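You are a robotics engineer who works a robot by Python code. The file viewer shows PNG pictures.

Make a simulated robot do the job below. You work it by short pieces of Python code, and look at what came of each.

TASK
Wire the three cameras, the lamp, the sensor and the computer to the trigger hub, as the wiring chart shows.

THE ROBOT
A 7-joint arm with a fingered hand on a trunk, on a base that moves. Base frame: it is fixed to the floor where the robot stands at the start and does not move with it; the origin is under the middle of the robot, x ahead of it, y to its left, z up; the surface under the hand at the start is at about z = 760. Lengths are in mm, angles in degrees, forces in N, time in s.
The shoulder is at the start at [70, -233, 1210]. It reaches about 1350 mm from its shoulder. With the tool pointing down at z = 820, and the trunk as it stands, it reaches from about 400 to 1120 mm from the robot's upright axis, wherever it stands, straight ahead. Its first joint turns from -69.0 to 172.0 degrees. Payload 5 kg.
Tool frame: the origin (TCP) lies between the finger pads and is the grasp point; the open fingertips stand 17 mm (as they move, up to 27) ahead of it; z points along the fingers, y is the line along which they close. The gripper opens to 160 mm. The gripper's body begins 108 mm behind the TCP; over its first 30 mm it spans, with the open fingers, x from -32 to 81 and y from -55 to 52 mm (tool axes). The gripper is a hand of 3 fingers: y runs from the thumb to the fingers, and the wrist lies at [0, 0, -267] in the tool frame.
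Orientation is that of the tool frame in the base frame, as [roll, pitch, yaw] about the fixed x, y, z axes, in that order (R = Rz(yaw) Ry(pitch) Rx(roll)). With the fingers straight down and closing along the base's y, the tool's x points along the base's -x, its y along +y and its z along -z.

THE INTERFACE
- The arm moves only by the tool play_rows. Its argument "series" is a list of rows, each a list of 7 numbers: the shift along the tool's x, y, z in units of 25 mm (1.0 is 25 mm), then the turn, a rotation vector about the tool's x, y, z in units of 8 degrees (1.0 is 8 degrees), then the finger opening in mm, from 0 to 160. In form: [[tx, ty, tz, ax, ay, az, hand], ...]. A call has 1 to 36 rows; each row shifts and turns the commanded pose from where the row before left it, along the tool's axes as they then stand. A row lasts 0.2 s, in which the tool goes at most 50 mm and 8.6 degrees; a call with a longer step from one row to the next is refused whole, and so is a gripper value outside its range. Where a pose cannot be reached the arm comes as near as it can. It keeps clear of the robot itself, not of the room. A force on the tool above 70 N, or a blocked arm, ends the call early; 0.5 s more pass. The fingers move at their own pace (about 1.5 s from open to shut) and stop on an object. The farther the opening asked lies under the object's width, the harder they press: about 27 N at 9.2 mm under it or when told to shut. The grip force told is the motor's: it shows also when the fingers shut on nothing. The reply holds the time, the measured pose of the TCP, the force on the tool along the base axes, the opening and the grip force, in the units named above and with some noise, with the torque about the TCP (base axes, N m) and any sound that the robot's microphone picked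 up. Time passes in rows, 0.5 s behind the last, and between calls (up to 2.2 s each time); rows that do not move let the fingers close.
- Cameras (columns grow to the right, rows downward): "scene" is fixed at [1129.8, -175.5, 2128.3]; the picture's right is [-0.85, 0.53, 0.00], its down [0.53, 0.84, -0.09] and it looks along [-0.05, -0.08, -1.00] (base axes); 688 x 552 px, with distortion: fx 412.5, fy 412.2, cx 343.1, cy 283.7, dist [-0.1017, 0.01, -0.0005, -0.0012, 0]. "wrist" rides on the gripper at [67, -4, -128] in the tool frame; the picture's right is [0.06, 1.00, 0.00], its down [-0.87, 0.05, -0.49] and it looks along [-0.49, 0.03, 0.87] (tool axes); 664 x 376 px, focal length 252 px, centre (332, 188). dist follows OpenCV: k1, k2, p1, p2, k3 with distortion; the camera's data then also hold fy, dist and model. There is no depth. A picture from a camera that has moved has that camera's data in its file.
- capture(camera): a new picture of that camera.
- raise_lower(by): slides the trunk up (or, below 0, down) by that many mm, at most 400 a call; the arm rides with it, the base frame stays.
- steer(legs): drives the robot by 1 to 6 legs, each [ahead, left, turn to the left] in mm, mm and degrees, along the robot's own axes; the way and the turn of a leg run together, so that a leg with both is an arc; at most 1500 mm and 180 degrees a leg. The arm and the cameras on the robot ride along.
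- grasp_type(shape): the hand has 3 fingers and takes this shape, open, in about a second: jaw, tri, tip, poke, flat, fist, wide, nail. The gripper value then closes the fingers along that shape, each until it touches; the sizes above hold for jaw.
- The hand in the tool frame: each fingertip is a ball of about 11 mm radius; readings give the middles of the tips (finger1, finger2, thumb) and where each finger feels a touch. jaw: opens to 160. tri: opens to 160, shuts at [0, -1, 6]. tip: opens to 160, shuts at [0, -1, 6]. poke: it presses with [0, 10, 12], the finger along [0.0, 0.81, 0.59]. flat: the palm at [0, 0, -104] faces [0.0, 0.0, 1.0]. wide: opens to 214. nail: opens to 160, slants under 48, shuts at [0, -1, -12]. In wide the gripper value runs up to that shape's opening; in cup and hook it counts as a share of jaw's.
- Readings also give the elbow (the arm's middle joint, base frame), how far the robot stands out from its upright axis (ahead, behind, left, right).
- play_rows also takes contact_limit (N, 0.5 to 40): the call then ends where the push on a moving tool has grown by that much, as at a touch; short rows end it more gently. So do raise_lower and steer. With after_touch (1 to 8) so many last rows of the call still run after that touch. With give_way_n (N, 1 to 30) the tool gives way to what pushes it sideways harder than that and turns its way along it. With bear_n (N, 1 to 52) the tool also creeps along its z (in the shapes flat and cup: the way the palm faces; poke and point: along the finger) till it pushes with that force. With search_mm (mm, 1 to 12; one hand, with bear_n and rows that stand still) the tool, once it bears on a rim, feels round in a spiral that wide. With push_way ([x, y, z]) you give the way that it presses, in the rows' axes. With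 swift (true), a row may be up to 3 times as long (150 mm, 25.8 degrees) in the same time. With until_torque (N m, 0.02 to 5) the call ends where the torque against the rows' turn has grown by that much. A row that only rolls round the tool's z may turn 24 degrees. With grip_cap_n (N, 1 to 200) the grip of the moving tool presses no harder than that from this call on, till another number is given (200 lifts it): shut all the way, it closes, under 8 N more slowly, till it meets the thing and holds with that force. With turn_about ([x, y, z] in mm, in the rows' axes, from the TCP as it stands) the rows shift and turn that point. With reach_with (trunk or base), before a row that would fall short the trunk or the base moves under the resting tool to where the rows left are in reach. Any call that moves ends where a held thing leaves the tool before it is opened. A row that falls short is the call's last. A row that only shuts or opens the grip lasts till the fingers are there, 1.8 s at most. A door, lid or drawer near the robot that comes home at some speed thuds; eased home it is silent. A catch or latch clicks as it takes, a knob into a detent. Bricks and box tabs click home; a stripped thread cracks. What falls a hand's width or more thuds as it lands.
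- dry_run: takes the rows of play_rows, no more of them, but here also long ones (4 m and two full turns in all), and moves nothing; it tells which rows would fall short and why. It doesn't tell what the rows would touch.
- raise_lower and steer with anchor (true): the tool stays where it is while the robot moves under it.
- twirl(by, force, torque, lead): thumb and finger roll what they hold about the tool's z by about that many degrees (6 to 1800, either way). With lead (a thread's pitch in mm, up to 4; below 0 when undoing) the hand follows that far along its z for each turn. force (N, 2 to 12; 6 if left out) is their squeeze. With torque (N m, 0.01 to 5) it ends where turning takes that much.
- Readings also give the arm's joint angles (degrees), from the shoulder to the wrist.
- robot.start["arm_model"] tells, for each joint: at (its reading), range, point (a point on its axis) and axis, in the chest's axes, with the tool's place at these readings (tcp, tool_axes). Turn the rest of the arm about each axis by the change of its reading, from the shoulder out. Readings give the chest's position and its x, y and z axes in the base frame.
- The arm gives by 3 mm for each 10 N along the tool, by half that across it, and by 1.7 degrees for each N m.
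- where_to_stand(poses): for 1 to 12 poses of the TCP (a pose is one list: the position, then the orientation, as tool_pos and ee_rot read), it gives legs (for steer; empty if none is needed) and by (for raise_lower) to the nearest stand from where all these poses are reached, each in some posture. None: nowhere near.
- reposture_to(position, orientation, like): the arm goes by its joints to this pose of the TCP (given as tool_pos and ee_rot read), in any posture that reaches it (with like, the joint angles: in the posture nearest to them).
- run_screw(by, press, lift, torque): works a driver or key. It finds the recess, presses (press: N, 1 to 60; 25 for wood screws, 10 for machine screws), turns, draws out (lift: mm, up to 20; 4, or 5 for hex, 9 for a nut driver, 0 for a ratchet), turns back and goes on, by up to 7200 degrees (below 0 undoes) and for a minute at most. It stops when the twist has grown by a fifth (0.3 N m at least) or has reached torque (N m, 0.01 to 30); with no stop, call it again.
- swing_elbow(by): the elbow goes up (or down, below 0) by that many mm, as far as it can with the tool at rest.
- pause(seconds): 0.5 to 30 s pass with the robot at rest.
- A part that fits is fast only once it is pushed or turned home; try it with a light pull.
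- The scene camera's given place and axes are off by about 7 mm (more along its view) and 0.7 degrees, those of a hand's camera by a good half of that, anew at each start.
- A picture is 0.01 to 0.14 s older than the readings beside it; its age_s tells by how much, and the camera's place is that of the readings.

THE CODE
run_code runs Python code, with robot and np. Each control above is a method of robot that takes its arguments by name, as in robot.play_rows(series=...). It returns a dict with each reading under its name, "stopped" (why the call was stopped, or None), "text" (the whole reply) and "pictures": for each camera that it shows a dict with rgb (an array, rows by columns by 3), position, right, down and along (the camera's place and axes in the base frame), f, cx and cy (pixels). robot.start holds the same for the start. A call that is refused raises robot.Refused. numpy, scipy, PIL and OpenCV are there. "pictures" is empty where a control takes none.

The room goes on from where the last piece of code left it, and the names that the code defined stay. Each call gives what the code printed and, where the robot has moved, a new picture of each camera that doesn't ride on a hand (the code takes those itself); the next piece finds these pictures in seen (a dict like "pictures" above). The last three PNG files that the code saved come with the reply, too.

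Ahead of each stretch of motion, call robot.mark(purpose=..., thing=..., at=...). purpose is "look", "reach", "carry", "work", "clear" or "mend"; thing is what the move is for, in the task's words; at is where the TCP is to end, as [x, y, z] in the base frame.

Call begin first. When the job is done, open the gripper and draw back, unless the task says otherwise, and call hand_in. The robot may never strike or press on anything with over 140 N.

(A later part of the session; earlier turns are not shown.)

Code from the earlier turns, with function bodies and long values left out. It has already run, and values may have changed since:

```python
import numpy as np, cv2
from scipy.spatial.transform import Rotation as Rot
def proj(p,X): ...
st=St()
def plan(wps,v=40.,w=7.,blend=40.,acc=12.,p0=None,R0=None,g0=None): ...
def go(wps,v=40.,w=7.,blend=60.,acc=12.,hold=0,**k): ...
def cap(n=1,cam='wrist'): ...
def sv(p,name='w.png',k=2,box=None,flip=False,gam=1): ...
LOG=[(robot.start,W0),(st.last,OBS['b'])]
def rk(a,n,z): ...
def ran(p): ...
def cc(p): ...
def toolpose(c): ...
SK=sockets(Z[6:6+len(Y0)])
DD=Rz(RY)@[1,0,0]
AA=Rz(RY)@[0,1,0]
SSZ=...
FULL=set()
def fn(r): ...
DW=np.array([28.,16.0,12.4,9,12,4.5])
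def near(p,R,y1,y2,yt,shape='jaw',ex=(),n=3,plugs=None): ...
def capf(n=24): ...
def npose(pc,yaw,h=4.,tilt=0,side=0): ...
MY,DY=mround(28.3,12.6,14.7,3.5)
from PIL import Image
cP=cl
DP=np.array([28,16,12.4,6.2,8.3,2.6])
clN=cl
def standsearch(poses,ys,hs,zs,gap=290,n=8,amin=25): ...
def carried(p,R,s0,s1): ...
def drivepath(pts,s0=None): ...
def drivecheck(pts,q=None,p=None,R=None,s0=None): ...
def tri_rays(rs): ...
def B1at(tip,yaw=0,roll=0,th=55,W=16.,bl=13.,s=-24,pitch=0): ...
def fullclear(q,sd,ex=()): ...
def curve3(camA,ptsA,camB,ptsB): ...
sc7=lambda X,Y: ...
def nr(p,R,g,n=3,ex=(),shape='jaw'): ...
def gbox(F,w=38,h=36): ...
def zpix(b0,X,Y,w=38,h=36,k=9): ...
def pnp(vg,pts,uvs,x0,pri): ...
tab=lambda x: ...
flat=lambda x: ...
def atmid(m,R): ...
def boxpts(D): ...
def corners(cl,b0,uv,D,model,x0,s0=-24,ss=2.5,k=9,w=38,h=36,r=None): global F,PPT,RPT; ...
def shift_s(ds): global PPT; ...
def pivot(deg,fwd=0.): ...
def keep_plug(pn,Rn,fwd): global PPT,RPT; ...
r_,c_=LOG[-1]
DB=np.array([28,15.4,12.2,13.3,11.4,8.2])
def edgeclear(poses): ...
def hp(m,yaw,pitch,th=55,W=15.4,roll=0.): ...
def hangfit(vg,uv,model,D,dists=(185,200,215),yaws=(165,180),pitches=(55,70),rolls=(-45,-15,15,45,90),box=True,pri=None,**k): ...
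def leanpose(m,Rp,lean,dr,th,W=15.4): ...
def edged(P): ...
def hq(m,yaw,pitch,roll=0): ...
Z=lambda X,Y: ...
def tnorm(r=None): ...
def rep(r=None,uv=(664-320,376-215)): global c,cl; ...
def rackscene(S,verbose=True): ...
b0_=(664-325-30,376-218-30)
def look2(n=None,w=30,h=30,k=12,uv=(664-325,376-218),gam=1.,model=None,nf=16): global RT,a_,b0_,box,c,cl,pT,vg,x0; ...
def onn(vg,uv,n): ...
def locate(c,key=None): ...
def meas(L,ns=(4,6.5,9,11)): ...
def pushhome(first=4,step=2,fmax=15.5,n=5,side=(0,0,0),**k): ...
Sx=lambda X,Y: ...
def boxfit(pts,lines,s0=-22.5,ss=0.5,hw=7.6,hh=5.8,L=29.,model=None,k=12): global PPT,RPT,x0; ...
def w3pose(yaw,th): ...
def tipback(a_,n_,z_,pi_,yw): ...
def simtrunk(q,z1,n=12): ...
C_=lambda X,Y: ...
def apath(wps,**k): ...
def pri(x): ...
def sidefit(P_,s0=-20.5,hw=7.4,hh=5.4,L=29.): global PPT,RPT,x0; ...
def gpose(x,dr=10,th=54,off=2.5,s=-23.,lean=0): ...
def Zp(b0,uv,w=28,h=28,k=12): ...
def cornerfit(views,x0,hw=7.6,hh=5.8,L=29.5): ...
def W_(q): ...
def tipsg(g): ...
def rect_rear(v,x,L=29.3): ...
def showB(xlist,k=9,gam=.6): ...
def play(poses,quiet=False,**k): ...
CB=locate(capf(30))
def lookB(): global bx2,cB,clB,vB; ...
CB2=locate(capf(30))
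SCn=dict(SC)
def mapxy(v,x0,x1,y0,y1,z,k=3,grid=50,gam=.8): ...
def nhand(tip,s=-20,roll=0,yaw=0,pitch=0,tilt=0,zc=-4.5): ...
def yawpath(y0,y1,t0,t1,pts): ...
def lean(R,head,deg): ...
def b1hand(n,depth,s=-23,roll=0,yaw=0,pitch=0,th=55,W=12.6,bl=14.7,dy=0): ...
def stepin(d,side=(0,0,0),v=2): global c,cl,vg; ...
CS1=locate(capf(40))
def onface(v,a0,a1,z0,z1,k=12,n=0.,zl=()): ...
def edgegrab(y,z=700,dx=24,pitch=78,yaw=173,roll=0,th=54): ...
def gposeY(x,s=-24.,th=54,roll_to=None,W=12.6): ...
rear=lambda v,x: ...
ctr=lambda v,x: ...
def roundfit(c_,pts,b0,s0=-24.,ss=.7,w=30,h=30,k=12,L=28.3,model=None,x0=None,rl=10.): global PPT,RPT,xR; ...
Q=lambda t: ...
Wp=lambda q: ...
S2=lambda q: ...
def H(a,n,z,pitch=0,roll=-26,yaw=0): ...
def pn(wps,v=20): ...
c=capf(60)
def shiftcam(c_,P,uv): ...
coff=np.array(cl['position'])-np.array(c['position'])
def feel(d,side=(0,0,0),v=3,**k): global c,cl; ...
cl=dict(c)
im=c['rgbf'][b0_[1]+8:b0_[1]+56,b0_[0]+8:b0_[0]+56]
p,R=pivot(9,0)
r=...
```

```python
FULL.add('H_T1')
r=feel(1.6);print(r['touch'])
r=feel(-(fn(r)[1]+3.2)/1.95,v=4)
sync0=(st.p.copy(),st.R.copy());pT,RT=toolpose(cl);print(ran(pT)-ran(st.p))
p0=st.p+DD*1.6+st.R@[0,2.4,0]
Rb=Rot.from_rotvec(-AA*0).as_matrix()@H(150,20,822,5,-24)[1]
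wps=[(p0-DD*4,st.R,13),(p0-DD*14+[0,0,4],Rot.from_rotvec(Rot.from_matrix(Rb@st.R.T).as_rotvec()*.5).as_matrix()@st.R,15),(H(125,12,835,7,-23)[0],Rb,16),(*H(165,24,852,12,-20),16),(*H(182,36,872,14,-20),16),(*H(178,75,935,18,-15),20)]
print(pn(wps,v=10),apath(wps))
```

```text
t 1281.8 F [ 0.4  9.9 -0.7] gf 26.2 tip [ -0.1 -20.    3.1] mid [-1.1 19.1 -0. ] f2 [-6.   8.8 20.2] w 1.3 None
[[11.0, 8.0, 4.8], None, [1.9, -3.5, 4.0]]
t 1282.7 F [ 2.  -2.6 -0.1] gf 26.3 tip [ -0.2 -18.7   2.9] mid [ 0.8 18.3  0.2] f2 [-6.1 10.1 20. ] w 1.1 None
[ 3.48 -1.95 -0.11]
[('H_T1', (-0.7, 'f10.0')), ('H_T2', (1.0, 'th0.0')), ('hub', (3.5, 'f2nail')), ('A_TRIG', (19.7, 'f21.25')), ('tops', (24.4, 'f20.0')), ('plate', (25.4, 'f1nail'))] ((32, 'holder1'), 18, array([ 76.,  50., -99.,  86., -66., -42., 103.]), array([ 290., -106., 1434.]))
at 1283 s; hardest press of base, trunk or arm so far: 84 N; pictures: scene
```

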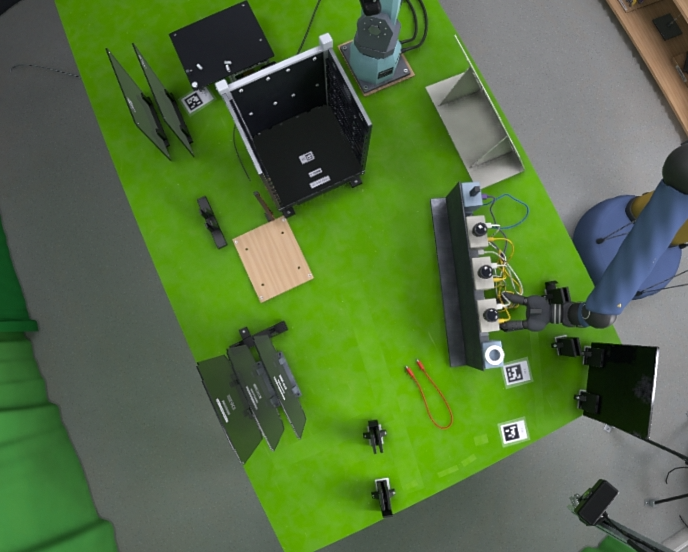

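```python
robot.mark(purpose='clear',thing='yellow plug in HUB TRIG 1',at=wps[-1][0].tolist())
r=play([(st.p+DD*1.4+st.R@[0,1.0,0],st.R,0),(p0-DD*1,st.R,13),(p0-DD*4,st.R,13)],quiet=True);print(fn(r),r['touch'] if r.get('touch') else None)
wps=[(p,R,16) for p,R,g in wps[1:]]
ps=plan(wps,v=14,w=4,blend=14,acc=4);ps=[(p,R,16) for p,R,g in ps]
r=play(ps+[ps[-1]]);print(r.get('touch'))
c=capf(20);CV3=locate(c);sv(c,'w.png',2,flip=True)
s=cap(4,'scene');SCn['rgb']=s['rgb'];sv(s,'s.png',6,box=(460,200,620,380))
```

```text
[0.   2.46 0.5 ] [None, [-21.3, 12.3, 17.8], None]
t 1287.6 pos [655.7, 141.1, 954.2] rot [167.5, 33.3, 129.8] F [0.3, 0.2, 0.6] M [0.02, 0.01, 0.02] w 15.0 gf 0.0 stop None
None
sockets ['H_LAMP'] shift [ 1.62 -0.61 -0.14  0.02  0.06  0.02] res 0.045
at 1288 s; hardest press of base, trunk or arm so far: 84 N; pictures: scene, w.png, s.png
```

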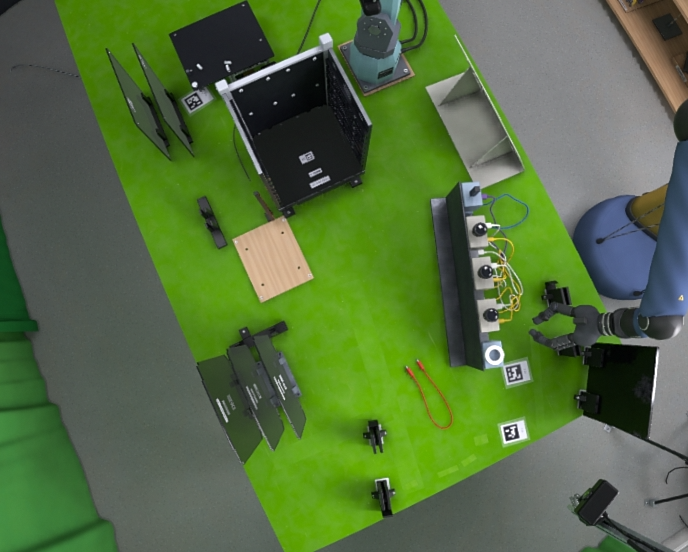

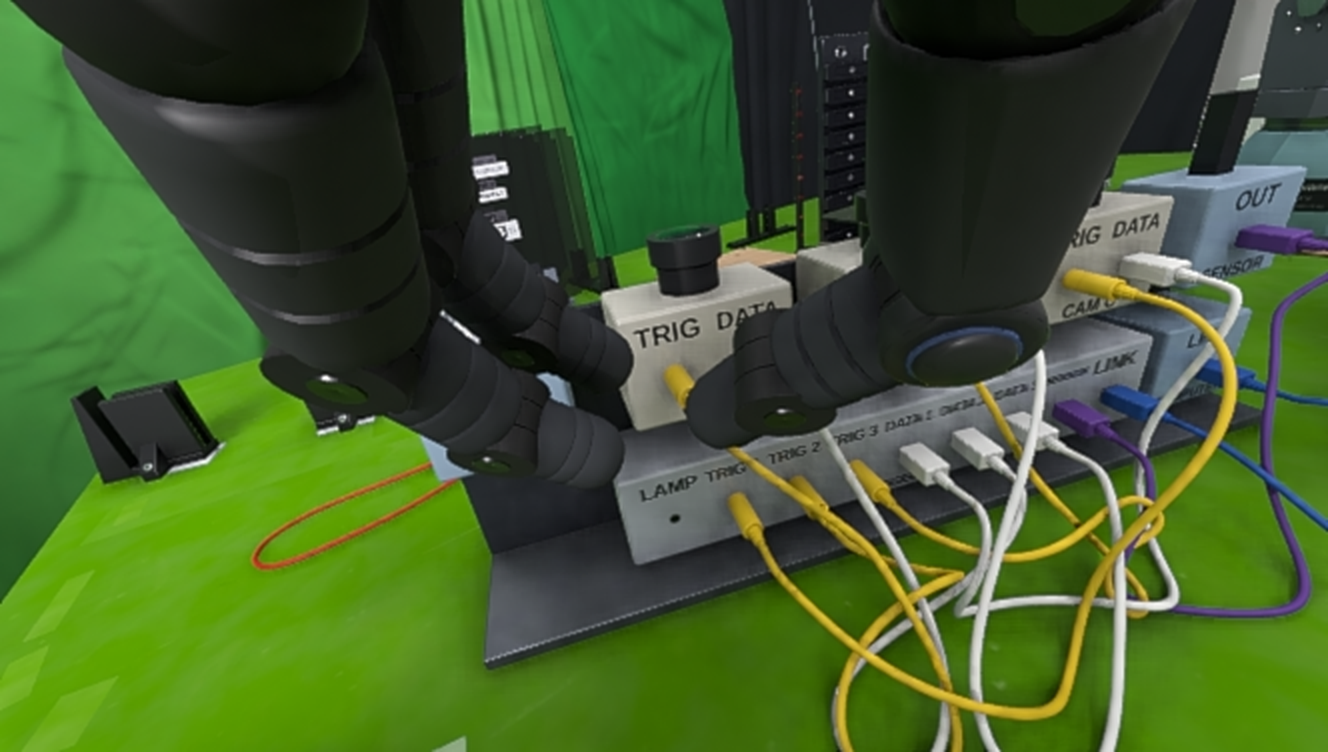

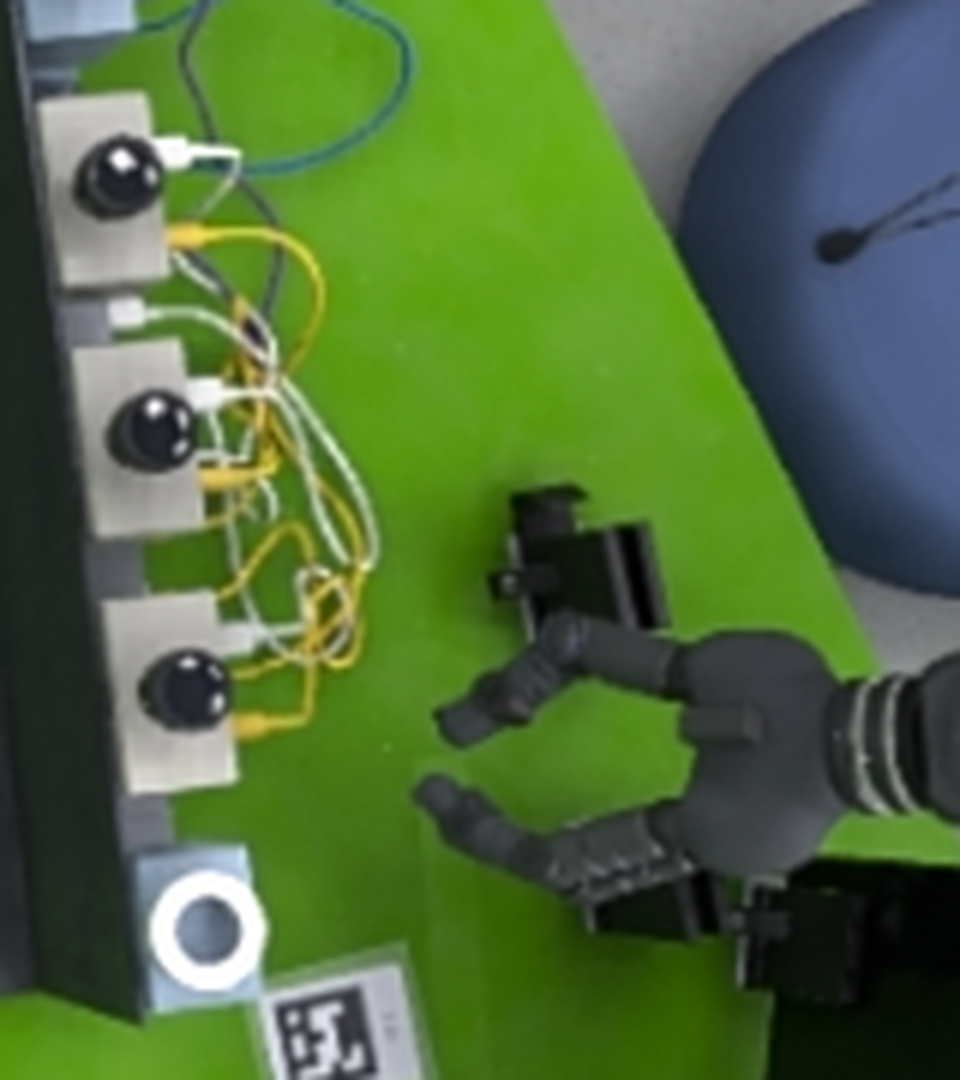

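```python
bl=9.5;S_=SK['POWER'];print(SSZ['POWER'],SSZ['H_LAMP'])
pP,RP=nhand(S_+DD*6,-23.5,0)
pk1,Rk1=npose(np.array([987,90,0.]),-90,h=5)
for n_,ro,th,dy in (('POWER',0,55,0),('POWER',-25,55,0),('POWER',0,45,0),('H_LAMP',-10,55,0),('H_LAMP',-20,55,0),('H_LAMP',-28,55,0),('H_LAMP',-20,48,0),('H_LAMP',-20,62,0)):
    p,R=b1hand(n_,9.5 if n_=='H_LAMP' else 6,roll=ro,th=th,s=-24,bl=9.5);print(n_,ro,th,near(p,R,14,4,-11,shape='jaw',n=4))
print(near(pP,RP,12,12,-15,shape='nail',n=3))
pB1,RB1=b1hand('POWER',6,roll=-15,th=55,s=-24,bl=9.5);pL,RL=b1hand('H_LAMP',9.5,roll=-20,th=55,s=-24,bl=9.5)
for gap in (292,380,480):
    print(gap);standsearch([(pk1,Rk1),(pP,RP),(pB1,RB1),(pL,RL)],[50,200,330],[20,35,52],[1530],gap=gap,n=3,amin=30)
```

```text
(6.4,) (6.4,)
POWER 0 55 [(4.8, 'tops', 'f20.0'), (17.4, 'lens240', 'f20.0'), (45.2, 'A_TRIG', 'th1.75'), (62.1, 'hub', 'th0.0')]
POWER -25 55 [(4.8, 'tops', 'f20.0'), (16.9, 'lens240', 'f20.0'), (57.2, 'A_TRIG', 'th1.5'), (66.2, 'hub', 'thnail')]
POWER 0 45 [(2.0, 'tops', 'f20.0'), (14.4, 'lens240', 'f20.5'), (45.6, 'A_TRIG', 'th1.75'), (61.9, 'hub', 'th0.0')]
H_LAMP -10 55 [(1.3, 'hub', 'f20.0'), (4.3, 'H_T1', 'th1.0'), (22.5, 'tops', 'f21.25'), (25.1, 'plate', 'f1nail')]
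H_LAMP -20 55 [(1.3, 'hub', 'f20.0'), (7.8, 'H_T1', 'th0.5'), (23.2, 'plate', 'f1nail'), (25.7, 'tops', 'f21.25')]
H_LAMP -28 55 [(1.3, 'hub', 'f20.0'), (10.3, 'H_T1', 'th0.5'), (21.5, 'plate', 'f10.0'), (29.1, 'tops', 'f21.25')]
H_LAMP -20 48 [(-0.8, 'hub', 'f20.0'), (8.5, 'H_T1', 'th0.5'), (21.3, 'tops', 'f21.5'), (22.7, 'plate', 'f1nail')]
H_LAMP -20 62 [(3.1, 'hub', 'f2nail'), (6.8, 'H_T1', 'th1.0'), (14.9, 'holder2', 'wrist'), (23.5, 'plate', 'f10.0')]
[(1.3, 'tops', 'f20.75'), (18.5, 'lens240', 'f20.5'), (35.1, 'A_TRIG', 'th1.25')]
292
12.3 [51.0, 330.0, 52.0, 1530.0] [([9.0, 82.0, -55.0, 75.0, -44.0, 3.0, 133.0], (126, 'rack')), ([45.0, 98.0, -93.0, 118.0, -44.0, -14.0, 92.0], (98, 'rig')), ([-31.0, 73.0, -28.0, 126.0, 4.0, -103.0, 63.0], (83, 'panel')), ([-19.0, 73.0, -51.0, 117.0, 4.0, -98.0, 71.0], (47, 'holder2'))]
10.5 [51.0, 330.0, 20.0, 1530.0] [([71.0, 45.0, -112.0, 61.0, -52.0, 5.0, 130.0], (126, 'rack')), ([82.0, 59.0, -116.0, 108.0, -60.0, -13.0, 94.0], (98, 'rig')), ([43.0, 55.0, -93.0, 118.0, 4.0, -105.0, 48.0], (83, 'panel')), ([44.0, 55.0, -105.0, 111.0, 4.0, -100.0, 55.0], (47, 'holder2'))]
10.2 [51.0, 330.0, 35.0, 1530.0] [([58.0, 65.0, -96.0, 69.0, -52.0, 0.0, 130.0], (126, 'rack')), ([68.0, 79.0, -102.0, 114.0, -60.0, -17.0, 92.0], (97, 'rig')), ([23.0, 68.0, -76.0, 123.0, 4.0, -105.0, 54.0], (83, 'panel')), ([26.0, 67.0, -91.0, 115.0, 4.0, -100.0, 62.0], (47, 'holder2'))]
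380
19.1 [-37.0, 330.0, 52.0, 1530.0] [([43.0, 76.0, -90.0, 58.0, -44.0, 13.0, 130.0], (126, 'rack')), ([19.0, 97.0, -65.0, 108.0, -44.0, -6.0, 89.0], (103, 'rig')), ([-37.0, 68.0, -11.0, 120.0, 4.0, -96.0, 51.0], (83, 'panel')), ([-31.0, 70.0, -27.0, 112.0, -4.0, -91.0, 65.0], (47, 'holder2'))]
17.0 [-37.0, 330.0, 20.0, 1530.0] [([38.0, 20.0, 13.0, 40.0, -44.0, -79.0, 40.0], (47, 'lens124')), ([83.0, 55.0, -115.0, 97.0, -60.0, -7.0, 87.0], (103, 'rig')), ([36.0, 53.0, -76.0, 111.0, -4.0, -98.0, 44.0], (83, 'panel')), ([39.0, 55.0, -90.0, 104.0, -4.0, -93.0, 51.0], (47, 'holder2'))]
16.8 [-37.0, 330.0, 35.0, 1530.0] [([63.0, 56.0, -104.0, 50.0, -52.0, 11.0, 124.0], (126, 'rack')), ([74.0, 76.0, -106.0, 103.0, -60.0, -10.0, 86.0], (101, 'rig')), ([15.0, 66.0, -59.0, 116.0, 4.0, -98.0, 44.0], (83, 'panel')), ([16.0, 67.0, -70.0, 109.0, -4.0, -93.0, 58.0], (47, 'holder2'))]
480
25.9 [-137.0, 330.0, 52.0, 1530.0] [([22.0, 39.0, 52.0, 37.0, -20.0, -80.0, 10.0], (54, 'lens240')), ([-27.0, 97.0, -19.0, 95.0, -44.0, 3.0, 85.0], (109, 'rig')), ([-33.0, 62.0, -1.0, 111.0, -4.0, -89.0, 44.0], (83, 'panel')), ([-18.0, 70.0, -26.0, 101.0, -52.0, -83.0, 101.0], (47, 'holder2'))]
23.8 [-137.0, 330.0, 35.0, 1530.0] [([41.0, 30.0, 29.0, 27.0, -4.0, -76.0, -2.0], (61, 'lens240')), ([78.0, 70.0, -109.0, 89.0, -60.0, -3.0, 80.0], (106, 'rig')), ([11.0, 61.0, -44.0, 106.0, -4.0, -91.0, 40.0], (83, 'panel')), ([22.0, 62.0, -62.0, 97.0, -52.0, -85.0, 92.0], (47, 'holder2'))]
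17.9 [-152.0, 200.0, 52.0, 1530.0] [([28.0, 35.0, 44.0, 37.0, -12.0, -80.0, 10.0], (49, 'lens124')), ([61.0, 82.0, -91.0, 91.0, -60.0, -4.0, 87.0], (104, 'rig')), ([-9.0, 59.0, -19.0, 106.0, -4.0, -97.0, 40.0], (83, 'panel')), ([-12.0, 60.0, -28.0, 101.0, -4.0, -92.0, 48.0], (47, 'holder2'))]
at 1288 s; hardest press of base, trunk or arm so far: 84 N; pictures: none, as the robot has not moved
```

```python
def rawface(v,a0,a1,z0,z1,k=8,n=0.):
    A,Z=np.meshgrid(np.linspace(a0,a1,max(2,int(abs(a1-a0)*k))),np.linspace(z1,z0,int((z1-z0)*k)+1))
    P=rk(0,n,0)+A[...,None]*AA+Z[...,None]*np.array([0,0,1.]);U=proj(v,P.reshape(-1,3)).reshape(A.shape+(2,)).astype(np.float32)
    return cv2.remap(np.asarray(v.get('rgbf',v['rgb']),np.float32),U[...,0],U[...,1],cv2.INTER_CUBIC),Z[:,0]
def edgez(v,a,kind,z0=811.3,hw=3.5):
    im,Z=rawface(v,a+hw,a-hw,z0-3,z0+14);m=im.mean(1)
    f={'w':m.mean(1),'p':(m[:,0]+m[:,2])/2-m[:,1],'b':m[:,2]-m[:,0],'y':(m[:,0]+m[:,1])/2-m[:,2]}[kind]
    lo,hi=f[(Z>z0+10)&(Z<z0+13)].mean(),f[Z<z0].mean();i=np.argmax((f-lo)/(hi-lo)>.5);return round(float(Z[i]-z0),2)
for nm,v in (('CS1',CS1),('CB2',CB2),('CB',CB)):
    v=cc(v);o=ran(np.array(v['position']));print(nm,o.round(),'tan',round((o[2]-817)/o[1],2),{n:edgez(v,ran(SK[n])[0]+da,k_) for n,k_,da in (('H_D1','w',4),('H_D2','w',-2),('H_D3','w',0),('H_SENS','p',3),('H_LINK','b',2))})
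# earlier pictures of the purple plug
for nm,v in [('cP',cP),('clN',clN),('c_',c_)]+[(i,LOG[i][1]) for i in range(100,126,3)]:
    o=ran(np.array(v['position']));u=proj(v,SK['H_SENS'])[0];print(nm,o.round(),u.round())
```

```text
CS1 [ -53.  161. 1063.] tan 1.53 {'H_D1': 5.75, 'H_D2': 5.75, 'H_D3': 7.12, 'H_SENS': 5.0, 'H_LINK': 5.38}
CB2 [-83. 200. 991.] tan 0.87 {'H_D1': 2.88, 'H_D2': 3.88, 'H_D3': 5.12, 'H_SENS': 3.38, 'H_LINK': 7.0}
CB [-84. 199. 991.] tan 0.87 {'H_D1': 2.75, 'H_D2': 3.5, 'H_D3': 3.12, 'H_SENS': 3.25, 'H_LINK': 7.25}
cP [ -93.  191. 1008.] [403. 248.]
clN [-247.  172.  977.] [444.  64.]
c_ [-162.  188.  860.] [397. 159.]
100 [-109.  179.  833.] [346. 169.]
103 [-204.  119.  894.] [466. 272.]
106 [-103.  152.  830.] [486.  99.]
109 [-190.  210.  805.] [467. 184.]
112 [-127.  166.  803.] [505. 174.]
115 [-249.  172.  977.] [447.  63.]
118 [ 284. -355. 1001.] [-933. -310.]
121 [-104.  212.  824.] [405. 197.]
124 [-184.  267.  878.] [10261.  -142.]
at 1288 s; hardest press of base, trunk or arm so far: 84 N; pictures: none, as the robot has not moved
```

```python
import inspect
names=['play','go','sgo','plan','ok','chk','pushhome','feel','stepin','b1hand','nhand','H','hand_for','pivot','setshape','edgez','onface','zoom','cc','cap','capf','sv']
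c=capf(16);sv(c,'w.png',k=2,flip=False)
s=cap(8,'scene');sv(s,'s.png',k=2)
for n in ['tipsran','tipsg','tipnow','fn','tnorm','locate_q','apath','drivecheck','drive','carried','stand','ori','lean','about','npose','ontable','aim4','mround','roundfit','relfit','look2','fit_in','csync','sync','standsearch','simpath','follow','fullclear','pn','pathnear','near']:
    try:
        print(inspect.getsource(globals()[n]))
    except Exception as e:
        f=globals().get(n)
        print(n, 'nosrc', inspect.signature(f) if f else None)
```

```text
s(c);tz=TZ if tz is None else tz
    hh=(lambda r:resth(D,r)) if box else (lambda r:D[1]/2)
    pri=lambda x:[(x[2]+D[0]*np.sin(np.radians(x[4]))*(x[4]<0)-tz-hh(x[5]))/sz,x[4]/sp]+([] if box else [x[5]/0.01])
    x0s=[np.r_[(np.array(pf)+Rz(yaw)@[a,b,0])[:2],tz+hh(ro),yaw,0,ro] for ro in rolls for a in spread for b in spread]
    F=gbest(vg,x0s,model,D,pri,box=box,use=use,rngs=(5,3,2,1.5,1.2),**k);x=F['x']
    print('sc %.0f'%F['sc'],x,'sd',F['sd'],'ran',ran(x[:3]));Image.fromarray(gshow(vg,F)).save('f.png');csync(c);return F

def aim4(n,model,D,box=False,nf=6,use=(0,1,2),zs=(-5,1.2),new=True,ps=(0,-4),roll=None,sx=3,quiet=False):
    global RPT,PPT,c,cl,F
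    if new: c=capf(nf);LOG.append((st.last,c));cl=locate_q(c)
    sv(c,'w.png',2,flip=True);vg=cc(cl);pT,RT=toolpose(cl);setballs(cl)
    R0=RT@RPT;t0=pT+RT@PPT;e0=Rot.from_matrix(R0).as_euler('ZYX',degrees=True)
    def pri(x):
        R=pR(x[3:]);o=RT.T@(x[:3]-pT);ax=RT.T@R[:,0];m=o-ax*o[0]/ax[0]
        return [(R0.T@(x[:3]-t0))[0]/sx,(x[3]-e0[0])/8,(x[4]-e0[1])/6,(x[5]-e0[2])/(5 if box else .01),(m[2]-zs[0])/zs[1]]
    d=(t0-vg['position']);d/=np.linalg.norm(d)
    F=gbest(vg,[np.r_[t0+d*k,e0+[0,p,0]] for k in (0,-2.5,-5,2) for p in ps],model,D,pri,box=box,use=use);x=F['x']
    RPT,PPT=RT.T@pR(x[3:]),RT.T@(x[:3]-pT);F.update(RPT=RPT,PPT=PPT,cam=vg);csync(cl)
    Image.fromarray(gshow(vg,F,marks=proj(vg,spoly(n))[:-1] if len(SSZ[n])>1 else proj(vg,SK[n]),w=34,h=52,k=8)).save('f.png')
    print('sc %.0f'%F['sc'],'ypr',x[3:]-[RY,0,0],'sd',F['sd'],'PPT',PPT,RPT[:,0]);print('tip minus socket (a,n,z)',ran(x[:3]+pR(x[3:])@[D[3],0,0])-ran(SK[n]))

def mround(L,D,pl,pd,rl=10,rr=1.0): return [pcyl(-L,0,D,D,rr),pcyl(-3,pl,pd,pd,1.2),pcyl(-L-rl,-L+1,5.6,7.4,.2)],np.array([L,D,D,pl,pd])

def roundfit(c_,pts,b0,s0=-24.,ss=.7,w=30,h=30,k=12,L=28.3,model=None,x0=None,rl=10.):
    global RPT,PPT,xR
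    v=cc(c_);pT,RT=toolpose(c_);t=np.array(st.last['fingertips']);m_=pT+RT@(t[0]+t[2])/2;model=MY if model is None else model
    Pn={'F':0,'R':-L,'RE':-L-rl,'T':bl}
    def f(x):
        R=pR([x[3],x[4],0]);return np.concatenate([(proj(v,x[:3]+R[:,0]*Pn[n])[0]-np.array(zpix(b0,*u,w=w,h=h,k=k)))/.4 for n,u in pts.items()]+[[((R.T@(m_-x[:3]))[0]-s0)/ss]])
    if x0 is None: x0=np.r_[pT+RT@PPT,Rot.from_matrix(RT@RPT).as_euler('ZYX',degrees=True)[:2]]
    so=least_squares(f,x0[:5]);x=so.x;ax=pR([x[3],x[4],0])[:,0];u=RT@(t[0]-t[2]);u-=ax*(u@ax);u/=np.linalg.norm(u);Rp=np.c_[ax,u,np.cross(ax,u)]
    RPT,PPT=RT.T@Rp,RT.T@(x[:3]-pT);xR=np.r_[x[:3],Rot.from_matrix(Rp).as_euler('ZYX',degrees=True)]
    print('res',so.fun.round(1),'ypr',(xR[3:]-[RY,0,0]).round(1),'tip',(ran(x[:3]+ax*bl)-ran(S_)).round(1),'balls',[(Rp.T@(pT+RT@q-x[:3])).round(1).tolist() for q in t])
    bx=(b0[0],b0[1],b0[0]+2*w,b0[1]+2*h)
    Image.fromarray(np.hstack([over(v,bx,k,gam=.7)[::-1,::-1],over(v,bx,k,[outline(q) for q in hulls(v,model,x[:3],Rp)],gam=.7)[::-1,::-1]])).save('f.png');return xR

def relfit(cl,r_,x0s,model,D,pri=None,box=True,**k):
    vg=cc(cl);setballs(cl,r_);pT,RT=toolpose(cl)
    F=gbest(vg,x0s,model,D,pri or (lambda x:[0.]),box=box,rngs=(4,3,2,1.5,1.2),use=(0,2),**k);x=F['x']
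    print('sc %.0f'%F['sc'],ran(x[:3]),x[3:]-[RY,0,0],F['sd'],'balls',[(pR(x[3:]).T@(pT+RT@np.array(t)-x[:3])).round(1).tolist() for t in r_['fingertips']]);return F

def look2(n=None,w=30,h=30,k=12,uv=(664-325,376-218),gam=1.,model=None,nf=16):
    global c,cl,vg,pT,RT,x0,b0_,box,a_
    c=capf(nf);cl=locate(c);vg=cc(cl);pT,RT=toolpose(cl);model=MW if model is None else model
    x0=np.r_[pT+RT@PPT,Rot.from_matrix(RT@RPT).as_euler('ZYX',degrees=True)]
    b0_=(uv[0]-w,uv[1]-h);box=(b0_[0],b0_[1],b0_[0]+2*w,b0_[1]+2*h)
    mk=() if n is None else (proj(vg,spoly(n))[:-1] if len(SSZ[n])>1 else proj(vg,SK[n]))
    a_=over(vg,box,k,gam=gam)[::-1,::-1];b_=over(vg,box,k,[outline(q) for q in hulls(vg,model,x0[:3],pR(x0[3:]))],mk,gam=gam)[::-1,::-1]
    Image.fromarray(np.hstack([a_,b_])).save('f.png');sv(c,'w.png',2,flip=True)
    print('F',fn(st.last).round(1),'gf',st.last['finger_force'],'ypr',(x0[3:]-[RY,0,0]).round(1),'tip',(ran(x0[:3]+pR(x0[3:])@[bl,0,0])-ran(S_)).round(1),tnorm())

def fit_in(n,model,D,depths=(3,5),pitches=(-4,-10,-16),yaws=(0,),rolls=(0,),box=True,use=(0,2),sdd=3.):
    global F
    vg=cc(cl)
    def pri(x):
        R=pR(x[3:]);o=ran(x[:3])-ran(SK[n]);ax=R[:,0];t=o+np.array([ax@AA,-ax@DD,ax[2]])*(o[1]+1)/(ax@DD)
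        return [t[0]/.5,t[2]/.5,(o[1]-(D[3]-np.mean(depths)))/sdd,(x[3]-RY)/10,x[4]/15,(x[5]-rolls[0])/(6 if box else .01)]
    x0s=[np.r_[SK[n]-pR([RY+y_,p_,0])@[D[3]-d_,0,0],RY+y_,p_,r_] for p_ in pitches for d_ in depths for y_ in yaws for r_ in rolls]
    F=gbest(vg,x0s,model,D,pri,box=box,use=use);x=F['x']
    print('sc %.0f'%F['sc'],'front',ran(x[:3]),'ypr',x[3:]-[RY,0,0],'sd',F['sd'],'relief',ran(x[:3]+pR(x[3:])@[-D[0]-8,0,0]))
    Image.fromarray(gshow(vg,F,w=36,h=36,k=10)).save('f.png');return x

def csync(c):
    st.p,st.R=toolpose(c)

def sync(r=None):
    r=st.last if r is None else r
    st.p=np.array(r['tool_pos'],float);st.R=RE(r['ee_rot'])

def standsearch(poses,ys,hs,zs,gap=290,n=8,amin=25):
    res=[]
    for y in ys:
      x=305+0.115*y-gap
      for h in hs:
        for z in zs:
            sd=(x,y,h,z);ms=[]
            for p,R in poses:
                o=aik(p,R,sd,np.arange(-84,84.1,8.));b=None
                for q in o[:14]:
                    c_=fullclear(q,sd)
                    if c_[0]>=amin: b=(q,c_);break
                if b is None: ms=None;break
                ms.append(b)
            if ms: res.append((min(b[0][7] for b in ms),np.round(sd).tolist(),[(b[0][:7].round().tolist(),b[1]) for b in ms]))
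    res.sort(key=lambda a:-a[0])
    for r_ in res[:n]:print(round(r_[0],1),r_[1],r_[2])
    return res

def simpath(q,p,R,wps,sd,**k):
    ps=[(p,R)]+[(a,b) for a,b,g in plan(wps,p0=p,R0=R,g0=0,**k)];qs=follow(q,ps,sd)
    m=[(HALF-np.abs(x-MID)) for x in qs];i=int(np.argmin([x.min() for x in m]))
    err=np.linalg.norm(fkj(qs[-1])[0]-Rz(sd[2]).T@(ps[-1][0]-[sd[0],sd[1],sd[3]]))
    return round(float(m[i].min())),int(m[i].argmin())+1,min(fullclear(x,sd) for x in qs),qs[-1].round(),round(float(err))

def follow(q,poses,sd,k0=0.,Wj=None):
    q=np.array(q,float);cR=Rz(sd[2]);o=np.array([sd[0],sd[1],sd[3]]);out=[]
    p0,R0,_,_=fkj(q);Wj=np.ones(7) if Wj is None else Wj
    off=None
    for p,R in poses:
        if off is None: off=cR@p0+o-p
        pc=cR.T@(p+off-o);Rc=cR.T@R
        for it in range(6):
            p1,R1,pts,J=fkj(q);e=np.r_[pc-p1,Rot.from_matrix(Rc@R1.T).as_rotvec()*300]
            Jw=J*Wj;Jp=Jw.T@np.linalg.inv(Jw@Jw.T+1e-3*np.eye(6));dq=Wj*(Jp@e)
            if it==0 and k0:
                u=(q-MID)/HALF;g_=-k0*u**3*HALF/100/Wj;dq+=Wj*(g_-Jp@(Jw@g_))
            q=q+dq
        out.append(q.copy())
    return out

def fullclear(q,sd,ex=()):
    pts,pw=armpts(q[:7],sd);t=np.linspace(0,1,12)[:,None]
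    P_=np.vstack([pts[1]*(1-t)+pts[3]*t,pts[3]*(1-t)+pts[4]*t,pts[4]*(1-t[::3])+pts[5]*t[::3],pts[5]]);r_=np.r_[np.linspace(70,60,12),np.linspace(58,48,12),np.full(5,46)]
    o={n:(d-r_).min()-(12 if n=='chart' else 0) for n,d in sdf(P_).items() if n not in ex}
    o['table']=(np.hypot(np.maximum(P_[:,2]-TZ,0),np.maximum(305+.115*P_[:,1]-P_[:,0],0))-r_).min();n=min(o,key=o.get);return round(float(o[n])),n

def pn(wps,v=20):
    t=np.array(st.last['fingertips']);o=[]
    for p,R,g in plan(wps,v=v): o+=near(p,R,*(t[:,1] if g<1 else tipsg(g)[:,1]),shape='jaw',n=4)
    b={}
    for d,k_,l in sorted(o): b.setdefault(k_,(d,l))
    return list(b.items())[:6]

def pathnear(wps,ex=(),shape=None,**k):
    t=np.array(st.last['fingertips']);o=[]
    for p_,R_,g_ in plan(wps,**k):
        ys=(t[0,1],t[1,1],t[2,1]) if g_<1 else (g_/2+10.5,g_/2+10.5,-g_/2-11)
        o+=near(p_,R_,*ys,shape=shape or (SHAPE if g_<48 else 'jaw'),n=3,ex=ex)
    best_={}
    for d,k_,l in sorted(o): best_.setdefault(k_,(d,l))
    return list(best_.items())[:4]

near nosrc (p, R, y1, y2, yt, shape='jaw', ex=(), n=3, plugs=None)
at 1288 s; hardest press of base, trunk or arm so far: 84 N; pictures: w.png, s.png
```

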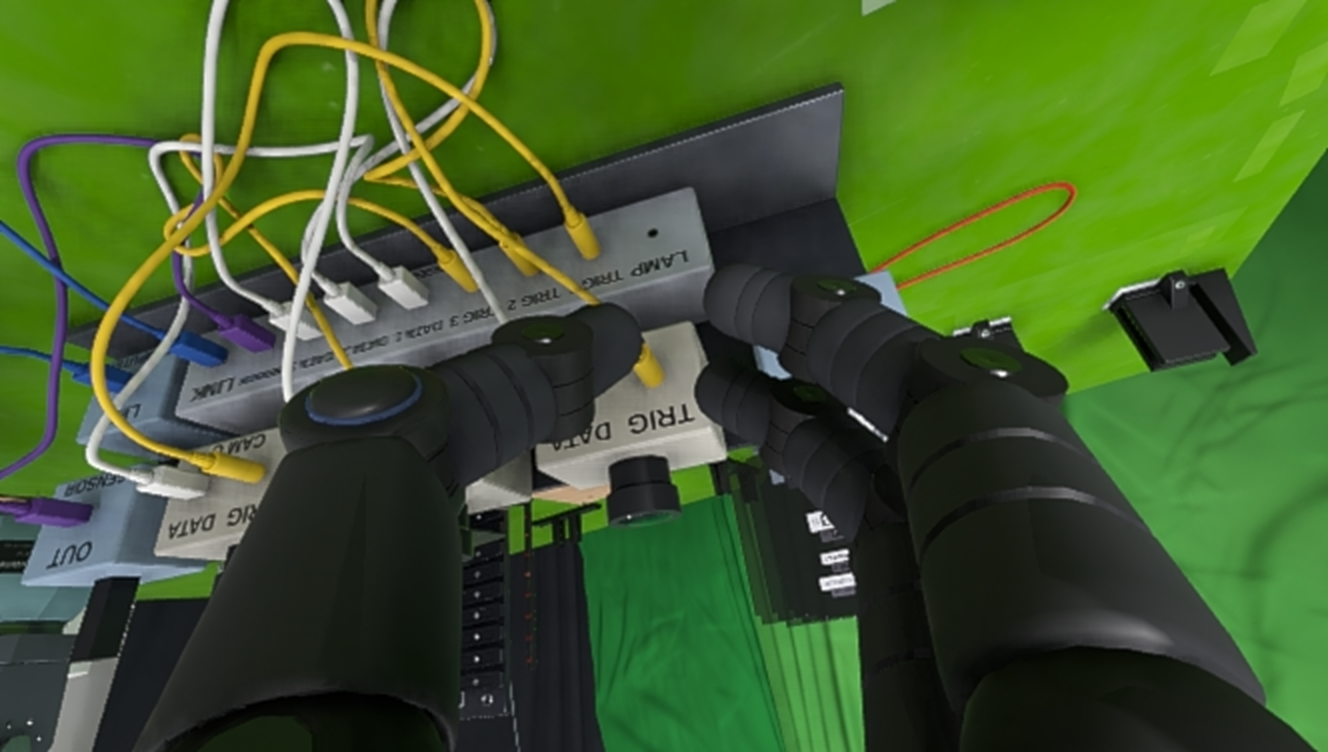

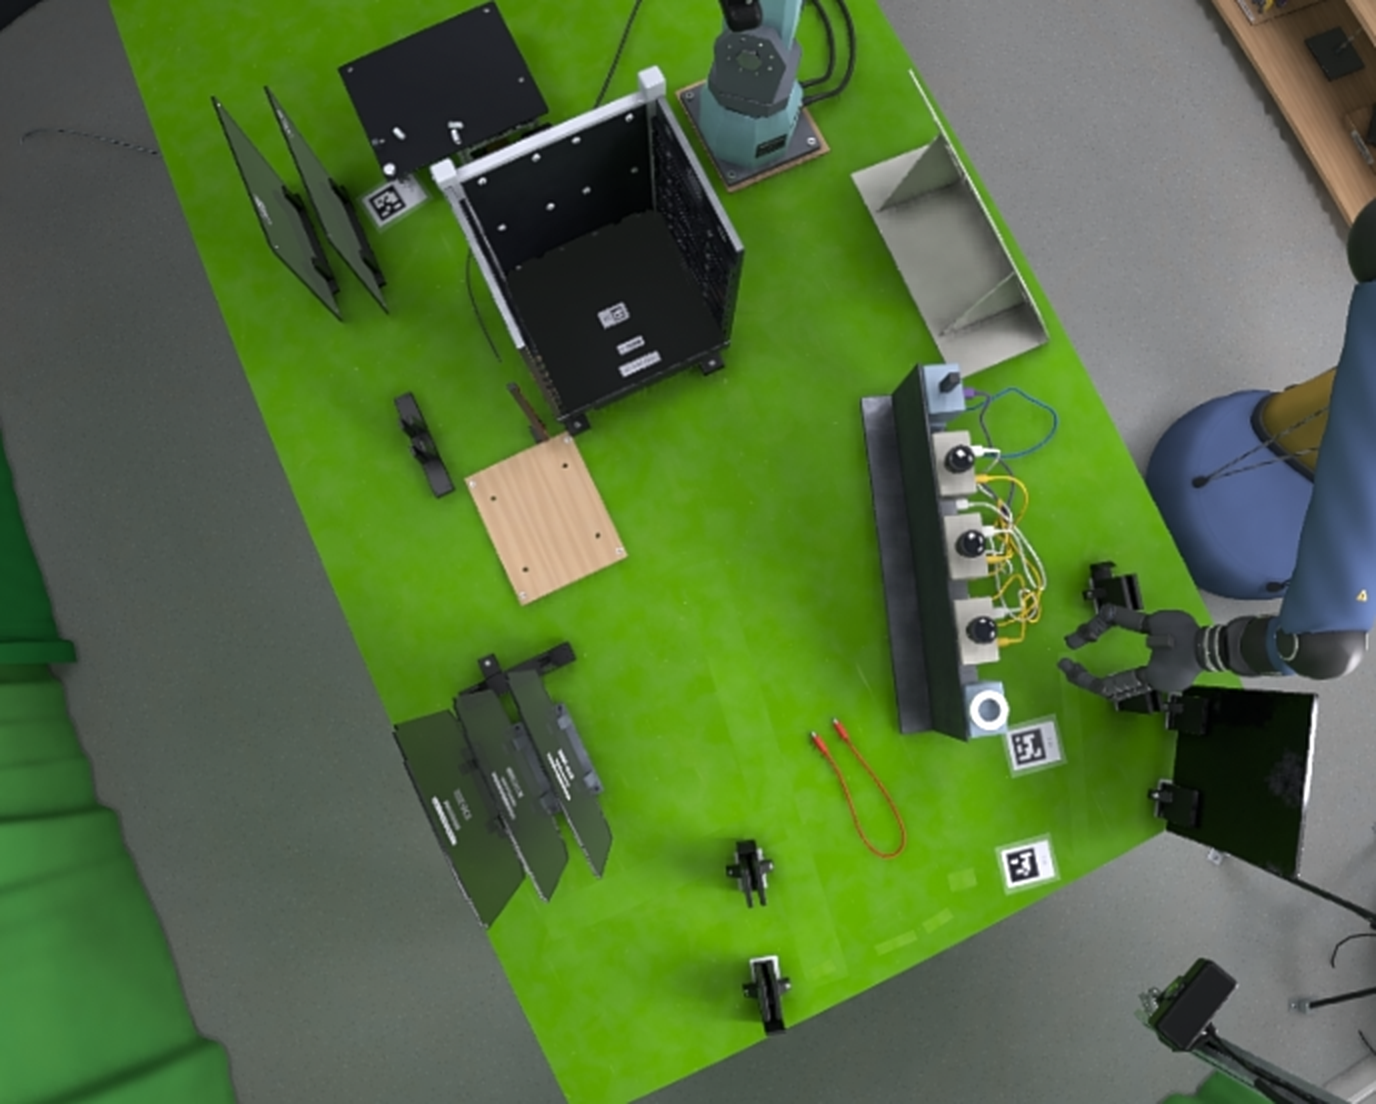

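```python
c=capf(48)
im=c['rgbf']
box=(40,100,250,200)
I=Image.fromarray((255*(np.clip(im,0,255)/255)**.8).astype(np.uint8)).crop(box).resize(((box[2]-box[0])*7,(box[3]-box[1])*7),Image.BICUBIC).rotate(180);I.save('w.png')
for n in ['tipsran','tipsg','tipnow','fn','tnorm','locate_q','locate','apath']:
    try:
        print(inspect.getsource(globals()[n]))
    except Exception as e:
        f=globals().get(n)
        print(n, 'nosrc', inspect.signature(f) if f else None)
print({k:ran(v).round(1) for k,v in SK.items()})
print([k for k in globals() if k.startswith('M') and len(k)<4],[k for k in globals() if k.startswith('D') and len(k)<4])
print(st.last['text'])
```

```text
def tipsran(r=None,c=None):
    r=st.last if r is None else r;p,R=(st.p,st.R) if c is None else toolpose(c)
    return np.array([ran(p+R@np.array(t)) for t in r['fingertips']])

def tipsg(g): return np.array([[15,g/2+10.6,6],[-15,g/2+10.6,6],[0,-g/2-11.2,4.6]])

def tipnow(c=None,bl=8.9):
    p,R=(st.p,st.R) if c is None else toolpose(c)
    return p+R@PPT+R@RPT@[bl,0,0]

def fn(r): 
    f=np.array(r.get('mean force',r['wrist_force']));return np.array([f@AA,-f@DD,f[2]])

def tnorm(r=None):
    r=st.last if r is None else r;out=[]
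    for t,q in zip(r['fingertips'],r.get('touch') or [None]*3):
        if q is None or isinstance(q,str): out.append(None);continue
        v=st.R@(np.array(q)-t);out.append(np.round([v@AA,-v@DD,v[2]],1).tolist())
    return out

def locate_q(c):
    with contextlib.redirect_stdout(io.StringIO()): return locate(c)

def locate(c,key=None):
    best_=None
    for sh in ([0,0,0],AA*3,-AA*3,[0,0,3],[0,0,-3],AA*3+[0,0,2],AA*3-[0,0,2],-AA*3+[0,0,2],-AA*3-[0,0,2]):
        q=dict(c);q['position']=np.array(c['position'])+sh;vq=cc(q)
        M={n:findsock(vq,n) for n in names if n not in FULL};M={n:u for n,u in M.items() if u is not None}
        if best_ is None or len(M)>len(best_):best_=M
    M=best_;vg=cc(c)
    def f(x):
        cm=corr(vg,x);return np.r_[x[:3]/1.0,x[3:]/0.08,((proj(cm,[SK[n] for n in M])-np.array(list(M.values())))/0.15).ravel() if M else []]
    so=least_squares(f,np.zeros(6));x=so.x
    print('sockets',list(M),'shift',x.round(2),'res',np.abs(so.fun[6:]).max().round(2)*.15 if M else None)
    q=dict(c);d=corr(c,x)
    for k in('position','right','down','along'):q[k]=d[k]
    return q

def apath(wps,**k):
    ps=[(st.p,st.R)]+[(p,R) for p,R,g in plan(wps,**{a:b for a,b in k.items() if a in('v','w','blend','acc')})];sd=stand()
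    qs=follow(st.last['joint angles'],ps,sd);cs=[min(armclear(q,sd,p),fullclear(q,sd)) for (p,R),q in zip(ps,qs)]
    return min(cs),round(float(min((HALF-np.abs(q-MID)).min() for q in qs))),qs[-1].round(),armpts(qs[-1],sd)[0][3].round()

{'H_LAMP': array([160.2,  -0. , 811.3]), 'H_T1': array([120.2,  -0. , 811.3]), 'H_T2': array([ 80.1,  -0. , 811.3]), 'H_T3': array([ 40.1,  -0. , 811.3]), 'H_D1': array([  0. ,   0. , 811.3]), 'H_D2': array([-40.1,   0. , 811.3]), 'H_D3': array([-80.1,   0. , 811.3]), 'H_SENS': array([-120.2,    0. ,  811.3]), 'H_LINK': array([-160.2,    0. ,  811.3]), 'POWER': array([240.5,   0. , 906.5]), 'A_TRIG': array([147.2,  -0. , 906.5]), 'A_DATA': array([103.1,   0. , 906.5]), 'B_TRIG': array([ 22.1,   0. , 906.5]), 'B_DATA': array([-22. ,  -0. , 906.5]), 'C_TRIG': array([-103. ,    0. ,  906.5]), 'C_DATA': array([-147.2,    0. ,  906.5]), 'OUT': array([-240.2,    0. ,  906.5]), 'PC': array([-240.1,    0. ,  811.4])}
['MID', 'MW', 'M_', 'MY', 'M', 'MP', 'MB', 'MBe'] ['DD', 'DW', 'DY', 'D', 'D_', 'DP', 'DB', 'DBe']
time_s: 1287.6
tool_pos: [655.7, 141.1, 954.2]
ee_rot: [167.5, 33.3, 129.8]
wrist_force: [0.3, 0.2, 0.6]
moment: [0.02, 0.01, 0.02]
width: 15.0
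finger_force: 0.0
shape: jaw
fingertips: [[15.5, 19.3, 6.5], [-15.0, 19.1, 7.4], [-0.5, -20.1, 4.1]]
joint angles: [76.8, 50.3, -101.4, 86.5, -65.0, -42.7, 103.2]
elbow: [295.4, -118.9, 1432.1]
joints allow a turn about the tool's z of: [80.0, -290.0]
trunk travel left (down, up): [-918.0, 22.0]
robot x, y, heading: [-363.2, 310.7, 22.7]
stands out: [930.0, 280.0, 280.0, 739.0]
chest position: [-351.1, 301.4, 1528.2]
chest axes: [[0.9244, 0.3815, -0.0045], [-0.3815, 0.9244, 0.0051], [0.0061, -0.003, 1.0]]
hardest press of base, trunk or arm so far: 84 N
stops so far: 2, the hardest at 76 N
at 1288 s; hardest press of base, trunk or arm so far: 84 N; pictures: w.png
```

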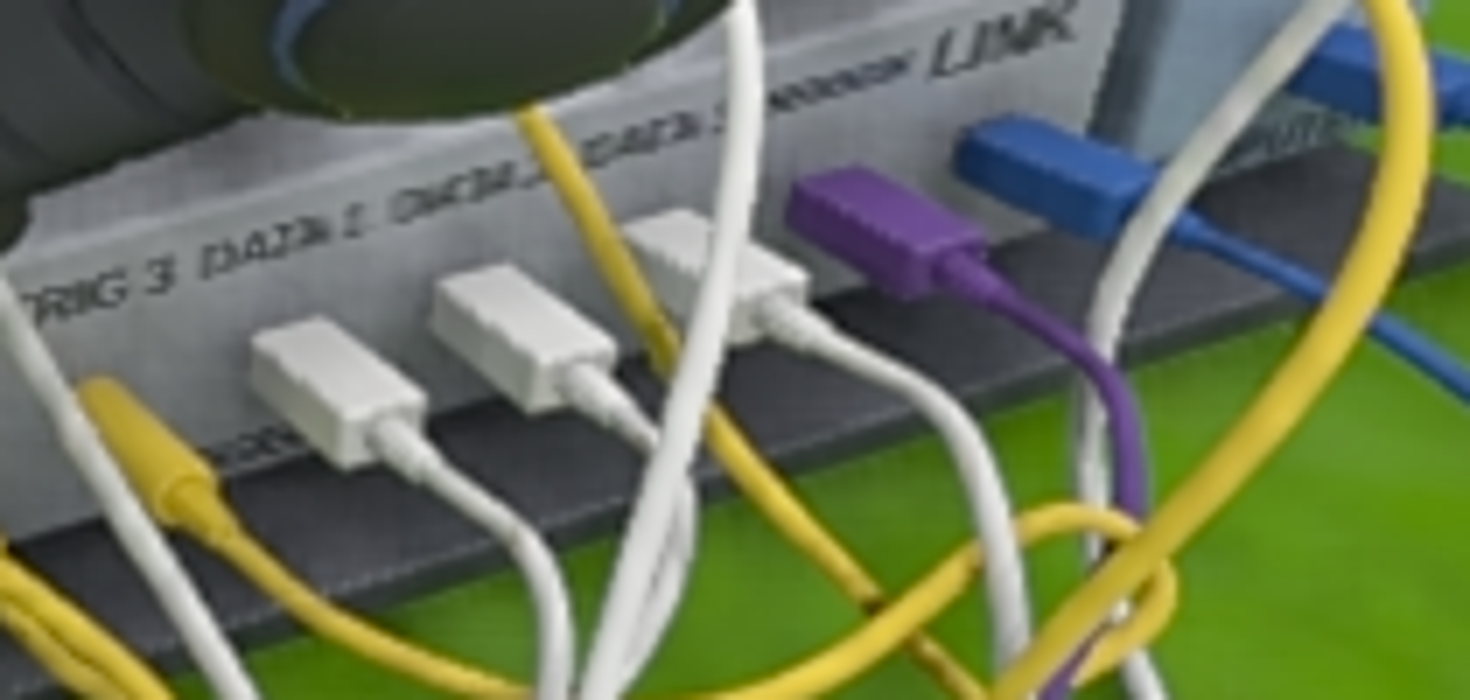

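```python
print(DW,DP,DB,DY)
CN=c
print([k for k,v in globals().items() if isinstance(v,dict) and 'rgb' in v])
sv(CS1,'w.png',2,flip=True)
print(toolpose(CS1)[0],ran(np.array(CS1['position'])),ran(np.array(CN['position'])))
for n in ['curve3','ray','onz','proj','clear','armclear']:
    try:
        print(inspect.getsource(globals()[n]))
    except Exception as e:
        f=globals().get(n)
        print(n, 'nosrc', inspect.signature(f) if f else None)
```

```text
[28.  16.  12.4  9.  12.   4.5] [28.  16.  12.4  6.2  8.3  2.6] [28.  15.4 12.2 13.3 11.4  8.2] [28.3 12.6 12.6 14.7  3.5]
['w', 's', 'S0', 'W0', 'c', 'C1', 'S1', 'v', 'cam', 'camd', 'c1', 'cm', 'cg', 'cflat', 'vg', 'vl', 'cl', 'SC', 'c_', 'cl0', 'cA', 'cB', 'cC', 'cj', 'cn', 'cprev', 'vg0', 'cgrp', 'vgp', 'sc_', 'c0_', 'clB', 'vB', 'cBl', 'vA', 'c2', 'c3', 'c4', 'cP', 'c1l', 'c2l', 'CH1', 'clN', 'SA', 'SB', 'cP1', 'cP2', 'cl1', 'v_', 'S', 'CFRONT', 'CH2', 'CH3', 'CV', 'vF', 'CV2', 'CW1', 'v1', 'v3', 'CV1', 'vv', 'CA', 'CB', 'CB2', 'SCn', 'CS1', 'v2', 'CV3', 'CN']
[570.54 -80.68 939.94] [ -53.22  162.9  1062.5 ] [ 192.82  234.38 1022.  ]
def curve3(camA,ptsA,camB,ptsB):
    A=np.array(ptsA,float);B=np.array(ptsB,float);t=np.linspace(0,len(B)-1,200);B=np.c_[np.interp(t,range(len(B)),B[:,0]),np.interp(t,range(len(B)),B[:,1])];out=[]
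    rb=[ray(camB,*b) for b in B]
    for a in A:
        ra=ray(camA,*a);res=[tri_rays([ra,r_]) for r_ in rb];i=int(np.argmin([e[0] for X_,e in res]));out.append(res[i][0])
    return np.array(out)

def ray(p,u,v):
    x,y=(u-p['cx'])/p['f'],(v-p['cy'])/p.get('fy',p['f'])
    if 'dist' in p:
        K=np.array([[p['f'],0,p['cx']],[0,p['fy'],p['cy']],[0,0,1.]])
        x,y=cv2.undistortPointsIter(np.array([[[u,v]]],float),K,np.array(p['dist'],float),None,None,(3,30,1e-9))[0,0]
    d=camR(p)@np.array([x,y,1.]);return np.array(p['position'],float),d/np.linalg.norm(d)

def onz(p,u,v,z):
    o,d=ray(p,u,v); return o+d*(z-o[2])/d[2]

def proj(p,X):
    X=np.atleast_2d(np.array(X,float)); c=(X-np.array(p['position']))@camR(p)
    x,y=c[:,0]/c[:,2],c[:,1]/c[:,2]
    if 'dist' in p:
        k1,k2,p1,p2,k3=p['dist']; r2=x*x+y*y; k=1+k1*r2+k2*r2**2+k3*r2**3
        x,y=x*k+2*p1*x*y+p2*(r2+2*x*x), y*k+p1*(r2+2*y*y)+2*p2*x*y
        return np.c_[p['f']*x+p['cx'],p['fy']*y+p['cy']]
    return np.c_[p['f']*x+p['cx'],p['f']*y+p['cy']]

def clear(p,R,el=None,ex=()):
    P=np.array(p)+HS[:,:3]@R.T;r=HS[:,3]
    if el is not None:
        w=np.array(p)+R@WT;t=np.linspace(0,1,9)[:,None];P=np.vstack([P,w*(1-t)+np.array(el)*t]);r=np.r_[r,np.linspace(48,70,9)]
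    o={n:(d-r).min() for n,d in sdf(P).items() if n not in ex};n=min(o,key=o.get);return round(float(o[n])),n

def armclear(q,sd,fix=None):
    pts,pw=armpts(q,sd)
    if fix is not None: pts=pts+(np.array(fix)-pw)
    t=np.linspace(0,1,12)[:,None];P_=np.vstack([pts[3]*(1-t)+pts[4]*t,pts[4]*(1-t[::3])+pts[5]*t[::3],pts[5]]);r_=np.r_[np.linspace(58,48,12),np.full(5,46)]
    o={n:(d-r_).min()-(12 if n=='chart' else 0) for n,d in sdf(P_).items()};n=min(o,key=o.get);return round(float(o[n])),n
at 1288 s; hardest press of base, trunk or arm so far: 84 N; pictures: w.png
```

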